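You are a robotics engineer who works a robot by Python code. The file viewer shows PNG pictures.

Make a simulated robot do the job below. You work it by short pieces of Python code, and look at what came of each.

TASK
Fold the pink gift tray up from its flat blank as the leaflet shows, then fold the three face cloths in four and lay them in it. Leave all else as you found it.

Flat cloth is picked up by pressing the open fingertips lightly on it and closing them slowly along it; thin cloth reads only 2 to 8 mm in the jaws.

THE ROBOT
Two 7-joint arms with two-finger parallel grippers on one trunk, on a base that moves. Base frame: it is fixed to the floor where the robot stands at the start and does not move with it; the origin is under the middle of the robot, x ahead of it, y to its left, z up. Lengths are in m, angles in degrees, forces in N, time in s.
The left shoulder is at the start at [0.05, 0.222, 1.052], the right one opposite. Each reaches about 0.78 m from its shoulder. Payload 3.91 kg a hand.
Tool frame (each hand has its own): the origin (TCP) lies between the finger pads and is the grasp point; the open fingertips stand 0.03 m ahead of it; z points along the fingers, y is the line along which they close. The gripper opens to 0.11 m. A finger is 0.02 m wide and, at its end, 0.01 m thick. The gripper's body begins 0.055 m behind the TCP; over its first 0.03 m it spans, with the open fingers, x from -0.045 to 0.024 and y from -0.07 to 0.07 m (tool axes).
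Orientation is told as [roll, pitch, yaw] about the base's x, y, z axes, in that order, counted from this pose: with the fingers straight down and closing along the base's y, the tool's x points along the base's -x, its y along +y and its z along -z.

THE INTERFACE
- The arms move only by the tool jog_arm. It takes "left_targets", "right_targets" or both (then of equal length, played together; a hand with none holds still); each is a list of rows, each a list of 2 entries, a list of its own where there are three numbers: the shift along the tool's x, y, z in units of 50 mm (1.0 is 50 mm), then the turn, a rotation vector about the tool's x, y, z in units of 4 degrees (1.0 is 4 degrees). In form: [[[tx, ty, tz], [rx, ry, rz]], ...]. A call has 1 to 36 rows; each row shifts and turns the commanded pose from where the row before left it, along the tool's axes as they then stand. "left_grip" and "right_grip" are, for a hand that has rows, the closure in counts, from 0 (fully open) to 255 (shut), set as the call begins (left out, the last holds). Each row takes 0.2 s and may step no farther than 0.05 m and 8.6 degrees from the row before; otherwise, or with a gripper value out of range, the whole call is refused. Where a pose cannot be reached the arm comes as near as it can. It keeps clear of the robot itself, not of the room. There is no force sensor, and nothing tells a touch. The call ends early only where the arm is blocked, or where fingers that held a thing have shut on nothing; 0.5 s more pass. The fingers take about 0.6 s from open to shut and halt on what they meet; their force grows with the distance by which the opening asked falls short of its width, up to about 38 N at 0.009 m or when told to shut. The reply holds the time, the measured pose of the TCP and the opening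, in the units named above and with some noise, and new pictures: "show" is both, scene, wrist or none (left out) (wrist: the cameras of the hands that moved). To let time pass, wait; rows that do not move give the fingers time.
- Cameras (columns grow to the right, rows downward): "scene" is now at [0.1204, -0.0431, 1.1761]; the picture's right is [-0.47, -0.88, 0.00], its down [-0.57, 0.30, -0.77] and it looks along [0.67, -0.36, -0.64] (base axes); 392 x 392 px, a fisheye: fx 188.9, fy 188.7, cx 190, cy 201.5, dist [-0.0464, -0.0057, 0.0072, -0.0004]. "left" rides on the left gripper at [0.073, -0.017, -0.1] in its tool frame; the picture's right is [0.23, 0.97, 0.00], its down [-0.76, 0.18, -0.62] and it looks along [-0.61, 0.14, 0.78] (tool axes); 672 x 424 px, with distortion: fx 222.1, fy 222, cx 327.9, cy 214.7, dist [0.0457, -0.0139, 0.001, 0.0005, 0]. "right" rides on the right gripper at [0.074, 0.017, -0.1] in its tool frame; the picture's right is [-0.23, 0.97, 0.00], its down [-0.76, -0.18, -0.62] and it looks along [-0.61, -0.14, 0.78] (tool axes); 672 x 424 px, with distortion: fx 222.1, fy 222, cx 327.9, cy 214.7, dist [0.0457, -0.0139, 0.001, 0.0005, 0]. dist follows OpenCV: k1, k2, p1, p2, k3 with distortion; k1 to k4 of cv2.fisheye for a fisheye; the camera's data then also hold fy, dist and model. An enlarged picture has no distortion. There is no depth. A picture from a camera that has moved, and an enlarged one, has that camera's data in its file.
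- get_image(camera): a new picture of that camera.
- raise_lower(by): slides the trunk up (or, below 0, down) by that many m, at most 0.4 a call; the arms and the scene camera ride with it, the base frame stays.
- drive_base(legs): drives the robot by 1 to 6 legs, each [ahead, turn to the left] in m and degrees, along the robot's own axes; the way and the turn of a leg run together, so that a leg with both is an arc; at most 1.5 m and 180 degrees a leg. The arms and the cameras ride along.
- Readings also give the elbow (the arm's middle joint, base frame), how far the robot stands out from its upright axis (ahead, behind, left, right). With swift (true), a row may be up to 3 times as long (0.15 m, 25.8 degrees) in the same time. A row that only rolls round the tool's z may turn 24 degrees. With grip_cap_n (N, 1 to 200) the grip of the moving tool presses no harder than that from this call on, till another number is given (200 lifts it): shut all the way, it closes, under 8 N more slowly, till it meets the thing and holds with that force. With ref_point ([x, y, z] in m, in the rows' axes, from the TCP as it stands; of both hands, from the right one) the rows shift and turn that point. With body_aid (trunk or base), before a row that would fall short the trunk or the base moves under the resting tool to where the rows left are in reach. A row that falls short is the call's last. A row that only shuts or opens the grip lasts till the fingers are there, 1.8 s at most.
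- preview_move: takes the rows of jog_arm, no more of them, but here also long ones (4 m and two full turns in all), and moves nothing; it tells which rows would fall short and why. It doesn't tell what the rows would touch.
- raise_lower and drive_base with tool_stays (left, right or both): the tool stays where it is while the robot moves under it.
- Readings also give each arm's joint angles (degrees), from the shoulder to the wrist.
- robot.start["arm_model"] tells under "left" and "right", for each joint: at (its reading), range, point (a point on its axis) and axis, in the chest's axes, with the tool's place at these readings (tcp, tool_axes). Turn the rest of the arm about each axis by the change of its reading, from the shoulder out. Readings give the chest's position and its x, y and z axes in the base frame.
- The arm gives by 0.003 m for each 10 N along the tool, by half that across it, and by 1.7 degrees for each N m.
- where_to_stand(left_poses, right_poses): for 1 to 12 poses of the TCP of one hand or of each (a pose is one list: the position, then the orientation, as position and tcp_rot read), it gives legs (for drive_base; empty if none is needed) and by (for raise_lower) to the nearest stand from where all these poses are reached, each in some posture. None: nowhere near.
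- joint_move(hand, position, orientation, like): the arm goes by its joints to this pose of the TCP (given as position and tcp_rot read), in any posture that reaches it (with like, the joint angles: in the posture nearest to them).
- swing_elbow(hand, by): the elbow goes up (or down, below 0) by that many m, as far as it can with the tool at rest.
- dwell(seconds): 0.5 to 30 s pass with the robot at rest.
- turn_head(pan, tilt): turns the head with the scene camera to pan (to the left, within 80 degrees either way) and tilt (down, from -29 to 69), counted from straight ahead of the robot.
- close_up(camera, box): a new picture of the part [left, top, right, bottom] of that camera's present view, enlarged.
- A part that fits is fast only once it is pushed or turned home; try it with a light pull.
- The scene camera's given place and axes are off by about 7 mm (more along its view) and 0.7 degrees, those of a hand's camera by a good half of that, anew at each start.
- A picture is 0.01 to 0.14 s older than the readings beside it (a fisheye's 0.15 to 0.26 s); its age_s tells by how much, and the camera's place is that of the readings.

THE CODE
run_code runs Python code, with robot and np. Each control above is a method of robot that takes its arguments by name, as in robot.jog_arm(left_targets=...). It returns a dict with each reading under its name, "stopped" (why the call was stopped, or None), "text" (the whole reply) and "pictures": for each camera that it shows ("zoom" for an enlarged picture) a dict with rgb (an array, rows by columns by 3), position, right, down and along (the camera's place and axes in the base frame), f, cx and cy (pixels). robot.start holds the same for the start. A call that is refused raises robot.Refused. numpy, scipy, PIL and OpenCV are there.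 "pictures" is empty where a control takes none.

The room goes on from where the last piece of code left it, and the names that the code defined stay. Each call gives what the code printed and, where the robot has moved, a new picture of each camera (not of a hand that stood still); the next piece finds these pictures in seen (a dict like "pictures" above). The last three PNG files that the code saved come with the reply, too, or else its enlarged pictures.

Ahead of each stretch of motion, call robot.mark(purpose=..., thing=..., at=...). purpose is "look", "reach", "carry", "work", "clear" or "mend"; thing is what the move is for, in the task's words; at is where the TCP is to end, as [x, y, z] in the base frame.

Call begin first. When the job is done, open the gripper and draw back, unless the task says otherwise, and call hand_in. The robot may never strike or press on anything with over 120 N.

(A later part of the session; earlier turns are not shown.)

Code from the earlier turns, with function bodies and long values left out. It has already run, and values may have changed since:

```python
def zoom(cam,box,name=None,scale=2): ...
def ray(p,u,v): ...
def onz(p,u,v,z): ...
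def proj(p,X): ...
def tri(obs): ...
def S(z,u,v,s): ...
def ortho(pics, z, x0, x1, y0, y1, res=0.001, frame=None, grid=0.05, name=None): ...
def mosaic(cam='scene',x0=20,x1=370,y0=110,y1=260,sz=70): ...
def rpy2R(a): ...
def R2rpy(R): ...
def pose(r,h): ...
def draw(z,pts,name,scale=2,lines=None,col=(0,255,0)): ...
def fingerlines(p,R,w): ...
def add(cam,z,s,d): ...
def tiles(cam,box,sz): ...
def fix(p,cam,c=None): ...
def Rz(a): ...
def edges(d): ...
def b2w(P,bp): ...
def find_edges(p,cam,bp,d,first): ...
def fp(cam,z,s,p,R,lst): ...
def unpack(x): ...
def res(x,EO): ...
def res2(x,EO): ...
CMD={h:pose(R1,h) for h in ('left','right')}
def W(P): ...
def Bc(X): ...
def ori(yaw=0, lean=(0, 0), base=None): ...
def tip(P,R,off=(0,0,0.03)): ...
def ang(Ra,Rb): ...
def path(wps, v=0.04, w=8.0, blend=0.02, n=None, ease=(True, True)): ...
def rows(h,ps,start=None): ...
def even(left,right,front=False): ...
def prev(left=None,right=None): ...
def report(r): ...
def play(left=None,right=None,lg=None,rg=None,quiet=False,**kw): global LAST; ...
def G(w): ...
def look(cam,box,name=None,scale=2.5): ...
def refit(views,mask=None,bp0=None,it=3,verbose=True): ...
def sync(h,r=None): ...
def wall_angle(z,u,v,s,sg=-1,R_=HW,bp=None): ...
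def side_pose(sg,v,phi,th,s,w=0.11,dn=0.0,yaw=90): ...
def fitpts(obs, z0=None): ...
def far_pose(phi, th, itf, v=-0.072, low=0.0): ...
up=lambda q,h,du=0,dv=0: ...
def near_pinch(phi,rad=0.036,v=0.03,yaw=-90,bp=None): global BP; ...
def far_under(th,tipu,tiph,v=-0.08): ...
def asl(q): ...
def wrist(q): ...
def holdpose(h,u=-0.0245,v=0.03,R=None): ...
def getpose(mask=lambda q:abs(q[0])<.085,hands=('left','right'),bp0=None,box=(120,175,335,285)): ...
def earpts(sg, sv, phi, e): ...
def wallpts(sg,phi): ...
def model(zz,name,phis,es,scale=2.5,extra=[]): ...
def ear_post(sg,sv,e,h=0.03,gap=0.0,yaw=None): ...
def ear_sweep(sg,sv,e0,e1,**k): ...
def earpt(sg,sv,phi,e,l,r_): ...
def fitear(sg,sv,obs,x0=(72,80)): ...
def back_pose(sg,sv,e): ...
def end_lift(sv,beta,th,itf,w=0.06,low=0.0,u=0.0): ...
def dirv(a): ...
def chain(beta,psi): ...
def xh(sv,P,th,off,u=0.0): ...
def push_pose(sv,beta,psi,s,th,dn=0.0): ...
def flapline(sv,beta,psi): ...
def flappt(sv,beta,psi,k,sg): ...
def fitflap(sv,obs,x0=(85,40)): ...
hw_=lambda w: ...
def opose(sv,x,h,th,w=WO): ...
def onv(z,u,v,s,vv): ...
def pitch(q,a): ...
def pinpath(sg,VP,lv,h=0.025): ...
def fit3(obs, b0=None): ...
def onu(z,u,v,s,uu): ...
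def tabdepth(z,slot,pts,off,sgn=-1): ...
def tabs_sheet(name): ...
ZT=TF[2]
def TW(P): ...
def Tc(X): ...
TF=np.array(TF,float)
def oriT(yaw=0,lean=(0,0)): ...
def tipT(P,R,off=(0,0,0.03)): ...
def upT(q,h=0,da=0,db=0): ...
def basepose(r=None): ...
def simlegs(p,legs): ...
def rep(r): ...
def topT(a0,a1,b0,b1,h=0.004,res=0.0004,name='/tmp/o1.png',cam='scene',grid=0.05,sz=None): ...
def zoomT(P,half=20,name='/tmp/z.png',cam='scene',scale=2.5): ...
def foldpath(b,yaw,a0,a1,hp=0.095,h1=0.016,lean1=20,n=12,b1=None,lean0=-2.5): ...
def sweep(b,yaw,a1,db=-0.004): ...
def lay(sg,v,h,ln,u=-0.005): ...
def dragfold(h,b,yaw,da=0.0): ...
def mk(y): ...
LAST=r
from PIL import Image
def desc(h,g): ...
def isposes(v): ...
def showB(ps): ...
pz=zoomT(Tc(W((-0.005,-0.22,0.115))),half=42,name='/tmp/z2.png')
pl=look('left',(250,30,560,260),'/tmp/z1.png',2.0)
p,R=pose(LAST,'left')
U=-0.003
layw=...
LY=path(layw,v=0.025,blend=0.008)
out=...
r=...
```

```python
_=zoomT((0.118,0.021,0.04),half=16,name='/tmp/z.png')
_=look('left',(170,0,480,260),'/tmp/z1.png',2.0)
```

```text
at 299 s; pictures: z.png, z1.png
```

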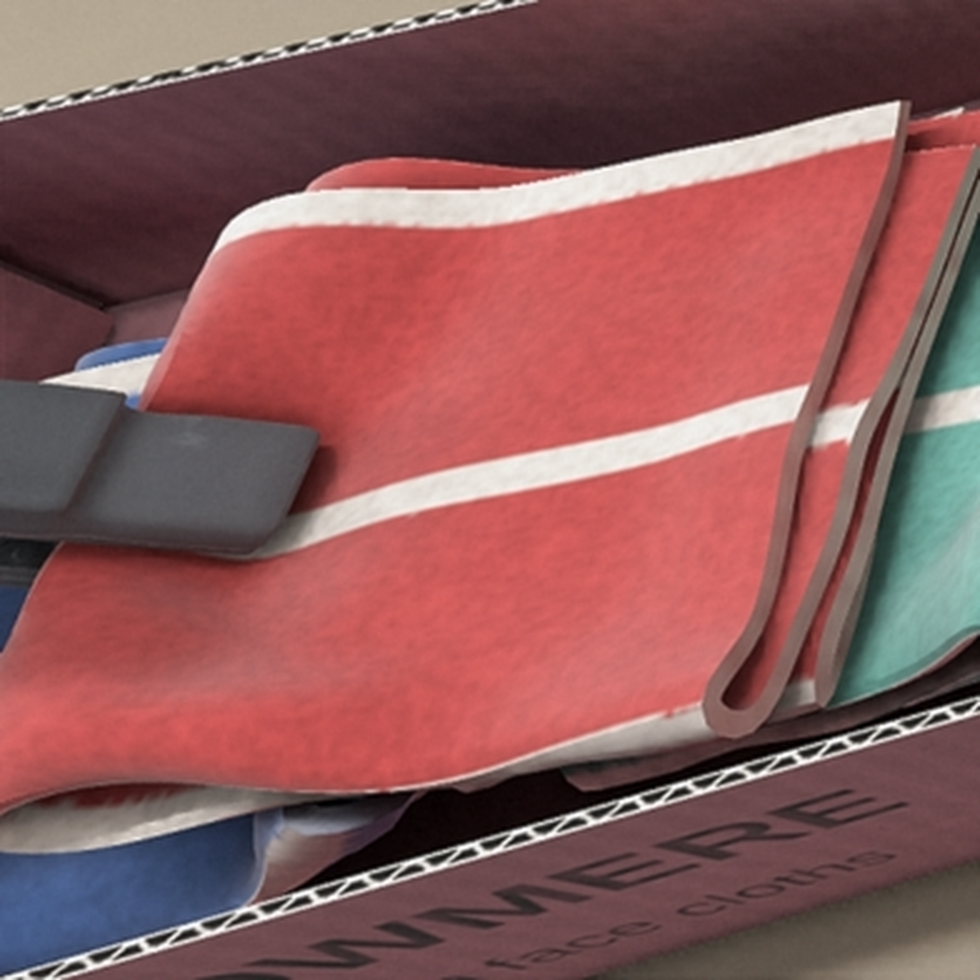

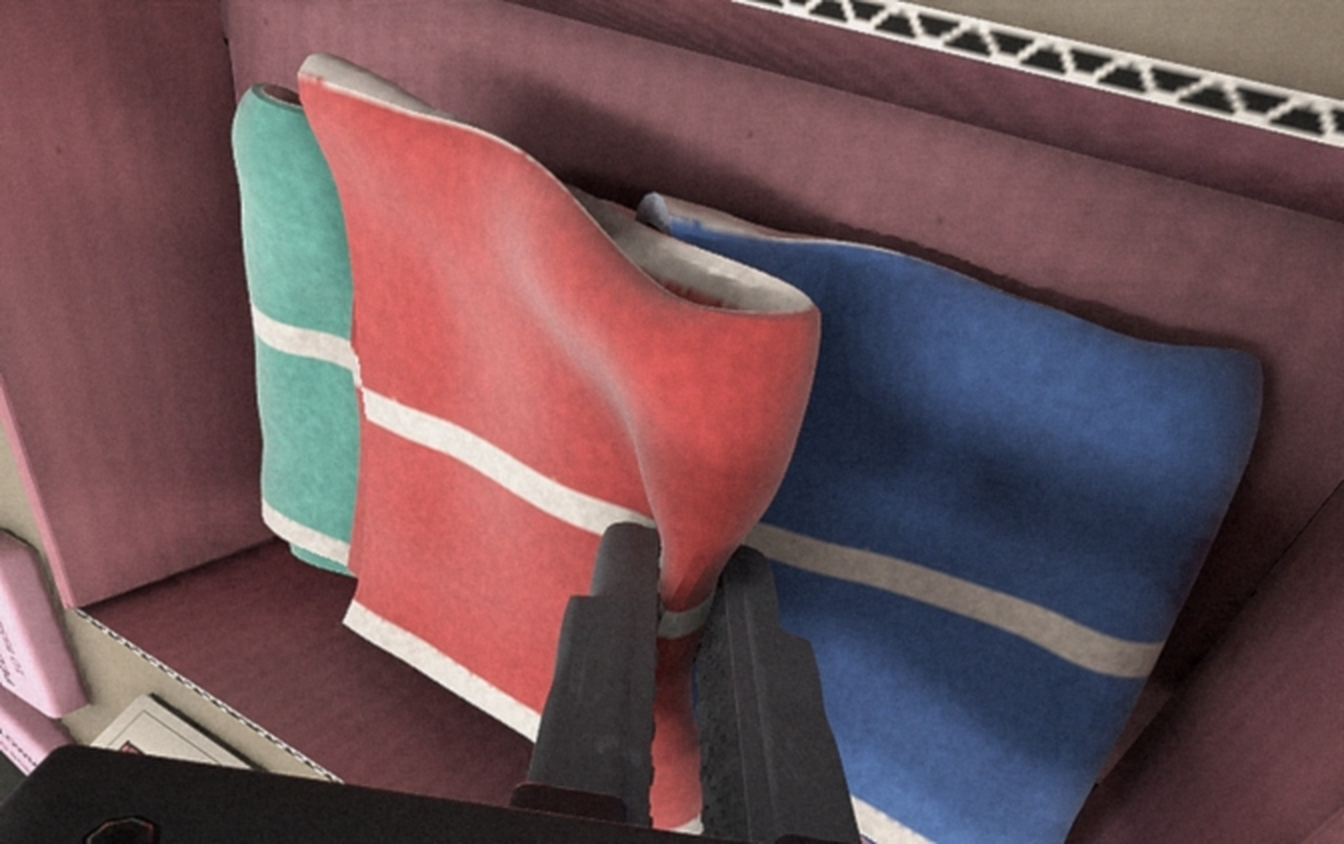

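```python
out=[lay(1,0.044,0.05,27,U),lay(1,0.049,0.051,24,U),lay(1,0.056,0.054,20,U),lay(1,0.062,0.066,16,U),lay(1,0.065,0.09,11,U),lay(1,0.066,0.115,7,U)]
restL=tipT((0.085,0.17,0.21),oriT(0))
back=path([out[-1],lay(1,0.085,0.165,2,U-0.005),restL],v=0.04,blend=0.02,ease=(False,True))
r=prev(out+back)
if 'every row' in r['text']:
    robot.mark(purpose='clear',thing='red face cloth',at=[float(x) for x in restL[0]])
    r=play(out,None,lg=G(0.034),quiet=True)
    r=play(back,None,lg=G(0.09),quiet=True);rep(r)
    _=zoomT((0.118,0.021,0.04),half=27,name='/tmp/z.png')
    _=topT(-0.01,0.27,-0.17,0.22,h=0.035,res=0.0004,name='/tmp/o1.png',cam='left')
```

```text
every row is in reach
left tipT [0.0845 0.1697 0.2088] err [-0.4 -0.2 -1.2] rot [-0.1  0.1  0.3] w 0.0903 q [48.2, 122.6, -54.0, 107.6, 109.9, -82.9, 1.5]
right tipT [ 0.0299 -0.7498  0.1702] err [-0.1  0.2  0.2] rot [-0.1 -0.2 -0.2] w 0.0906 q [78.3, 84.1, -69.7, 119.6, 93.1, -98.1, -34.9]
t 302.1 chest z 1.1518 stopped None
at 302 s; pictures: scene, left, z.png, o1.png
```

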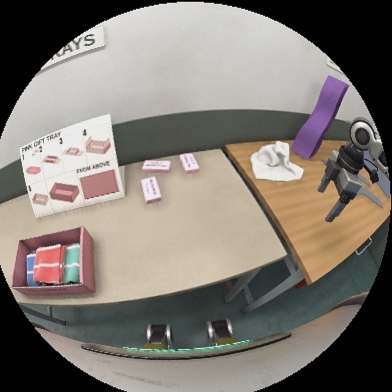

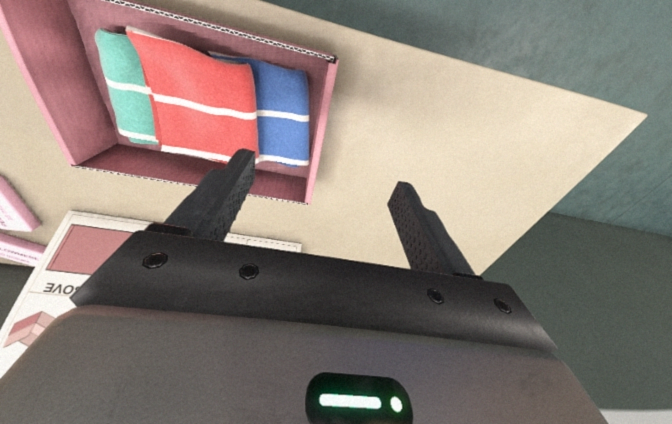

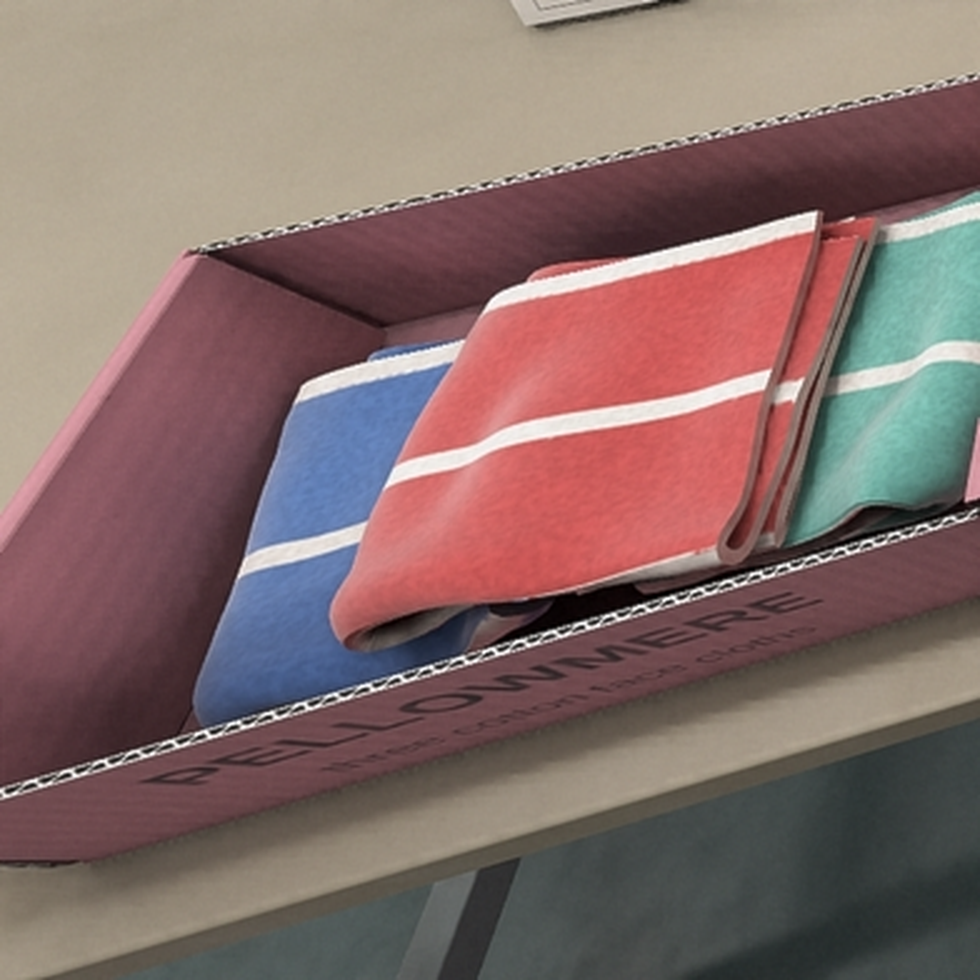

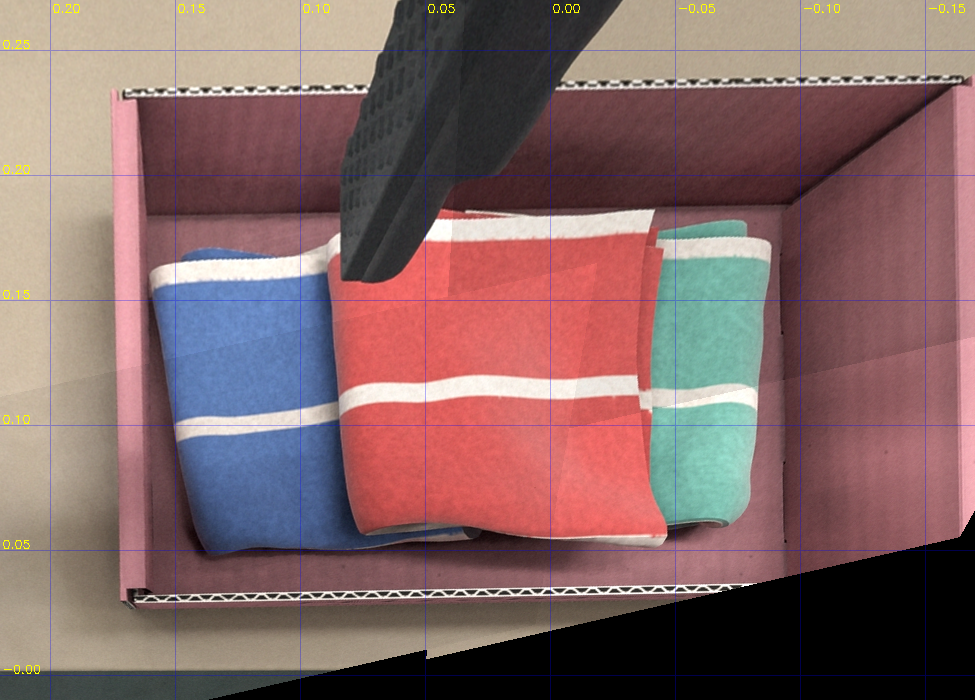

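```python
_=look('scene',(15,110,130,225),'/tmp/z1.png',2.5)
_=look('left',(0,0,360,227),'/tmp/z2.png',2.0)
# start vs now, tabletop maps
p0=fix(robot.start['pictures']['scene'],'scene')
p1=fix(robot.get_image(camera='scene')['pictures']['scene'],'scene')
ortho([p0],ZT+0.015,0.2,0.65,-1.05,0.25,res=0.0012,frame=(TF[:2],TF[3]),grid=0.1,name='/tmp/a.png')
ortho([p1],ZT+0.015,0.2,0.65,-1.05,0.25,res=0.0012,frame=(TF[:2],TF[3]),grid=0.1,name='/tmp/b.png')
A=np.array(Image.open('/tmp/a.png'));B_=np.array(Image.open('/tmp/b.png'))
import os;os.remove('/tmp/a.png');os.remove('/tmp/b.png')
Image.fromarray(np.vstack([A,B_])).save('/tmp/c.png')
```

```text
at 302 s; pictures: z1.png, z2.png, c.png
```

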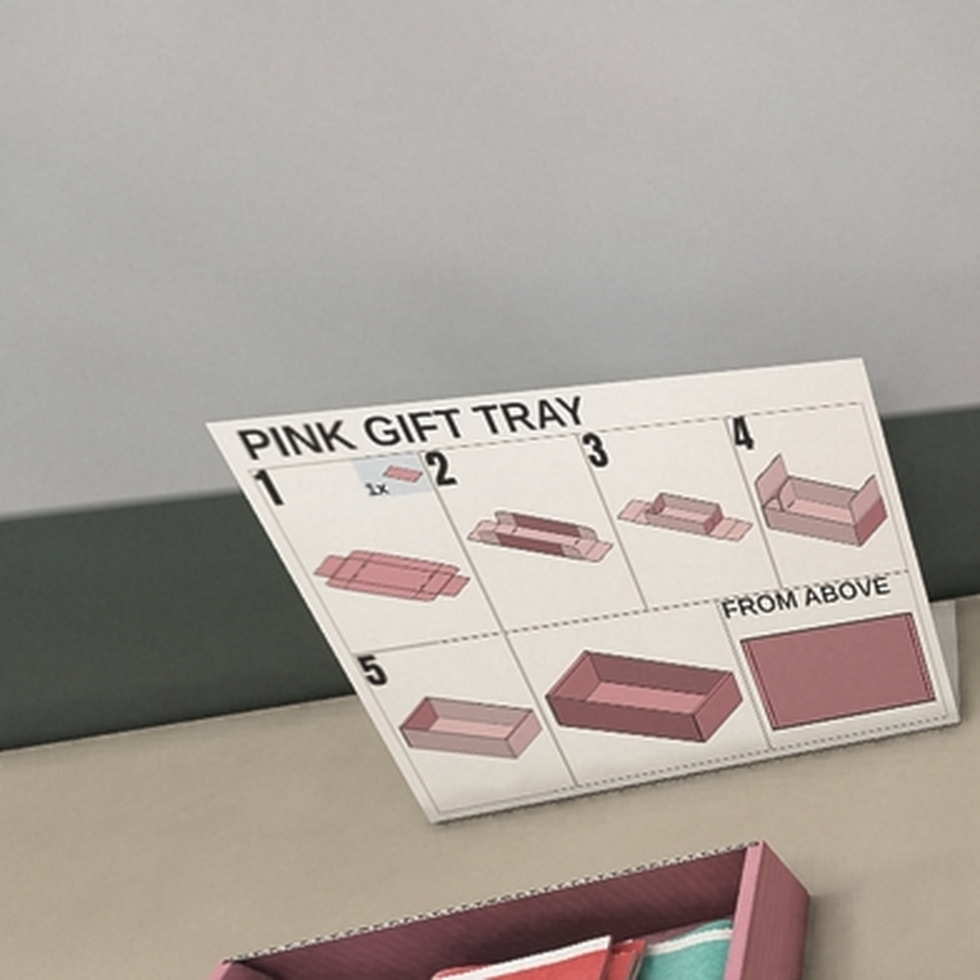

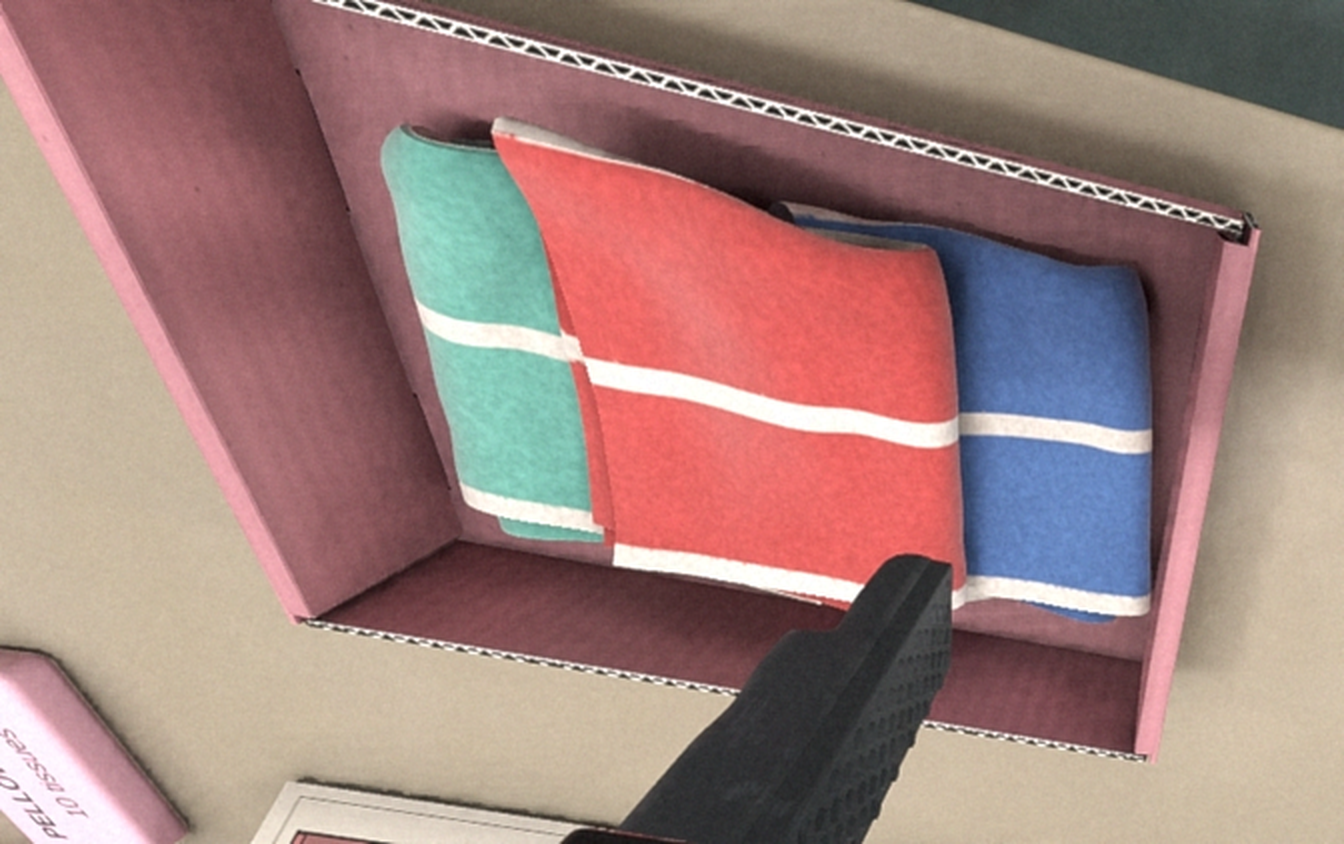

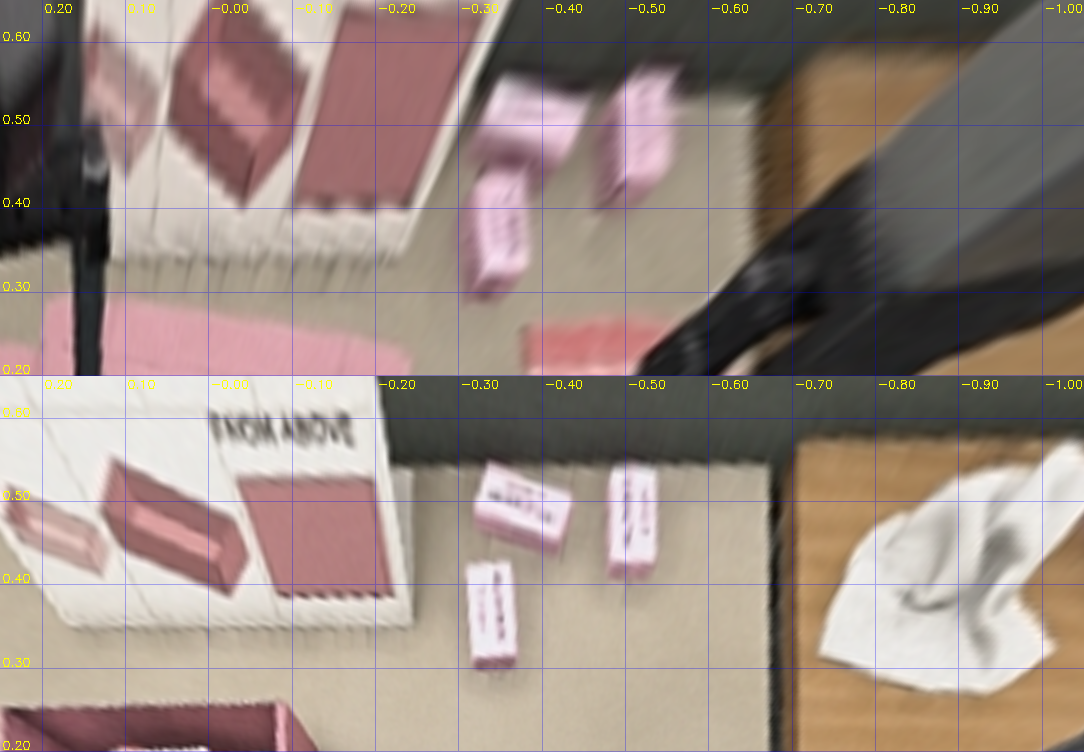

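```python
_=look('left',(85,20,185,150),'/tmp/z1.png',2.0)
_=look('left',(270,50,370,210),'/tmp/z2.png',2.0)
_=zoomT(Tc(W((0.0,0.135,0.03))),half=15,name='/tmp/z3.png')
```

```text
at 302 s; pictures: z1.png, z2.png, z3.png
```

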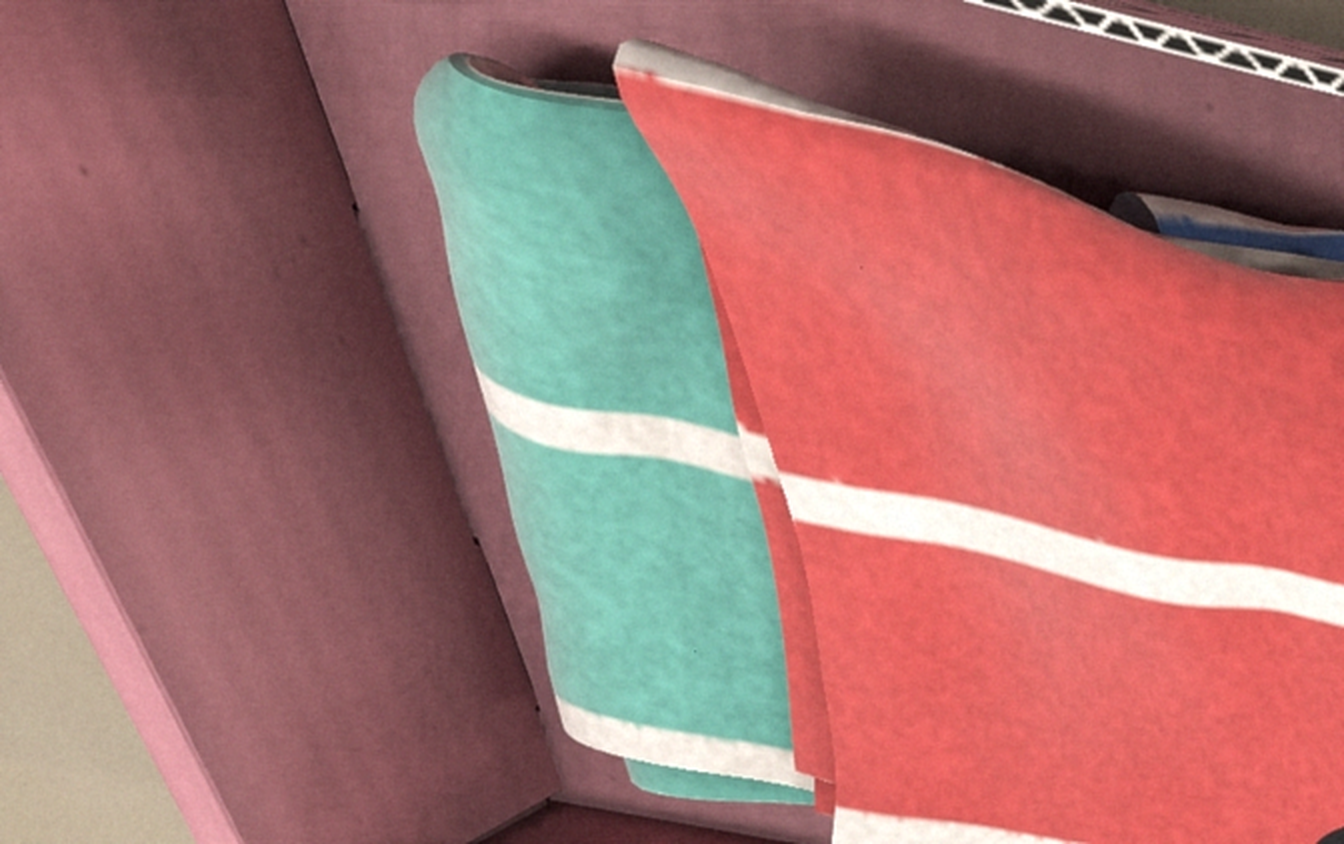

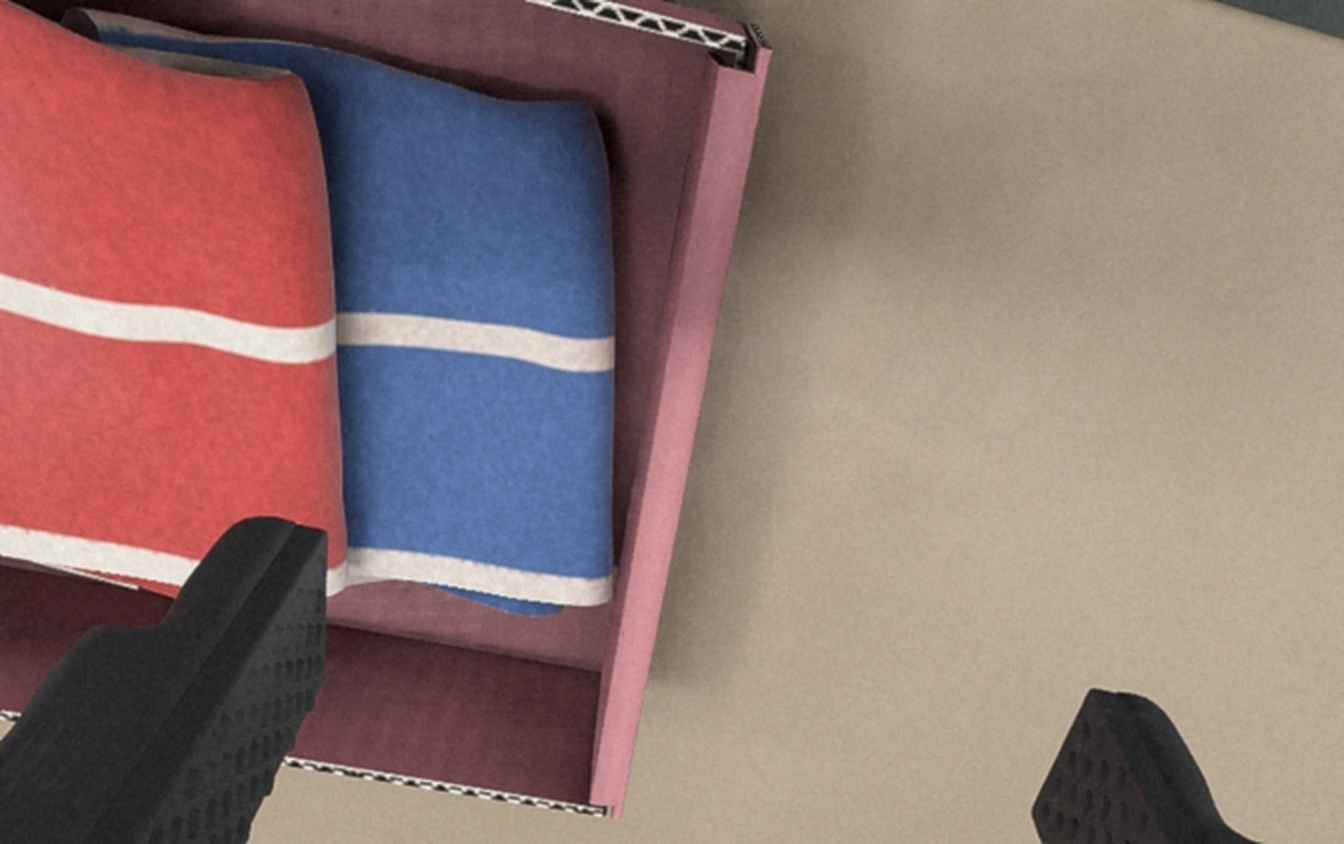

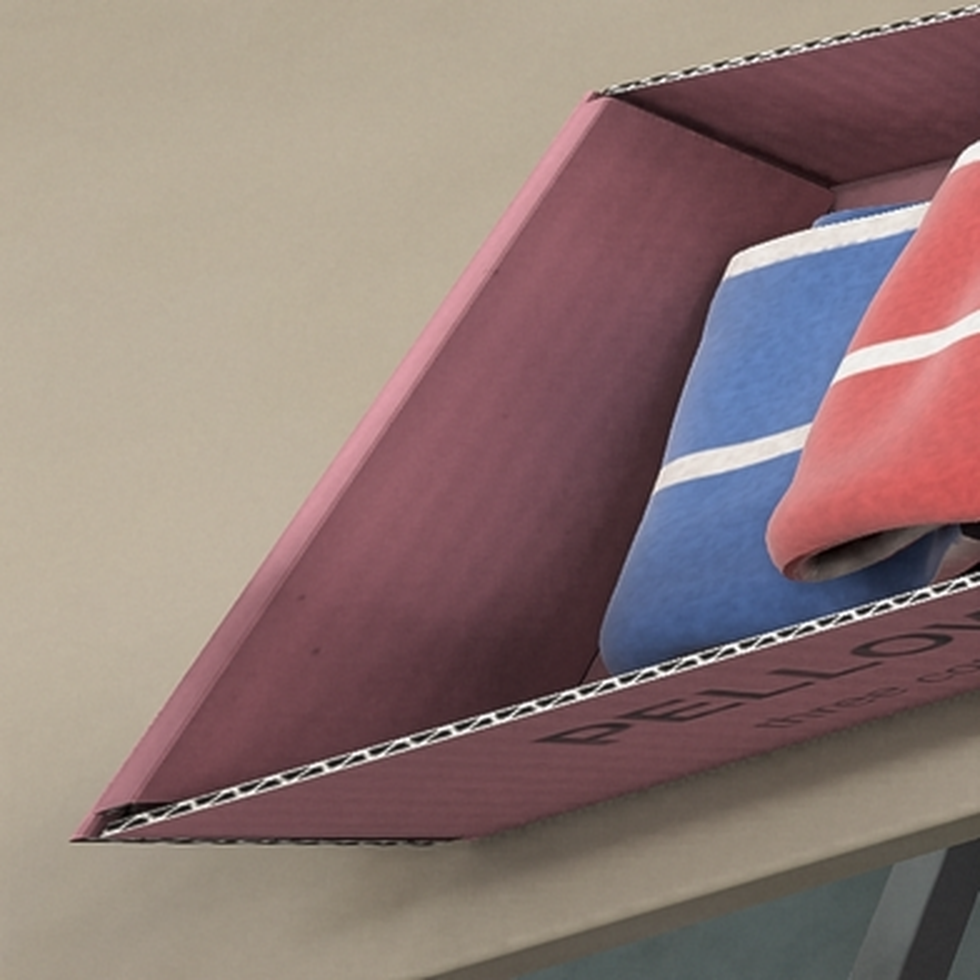

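Request:
hand_in()

```text
Handed in.
```

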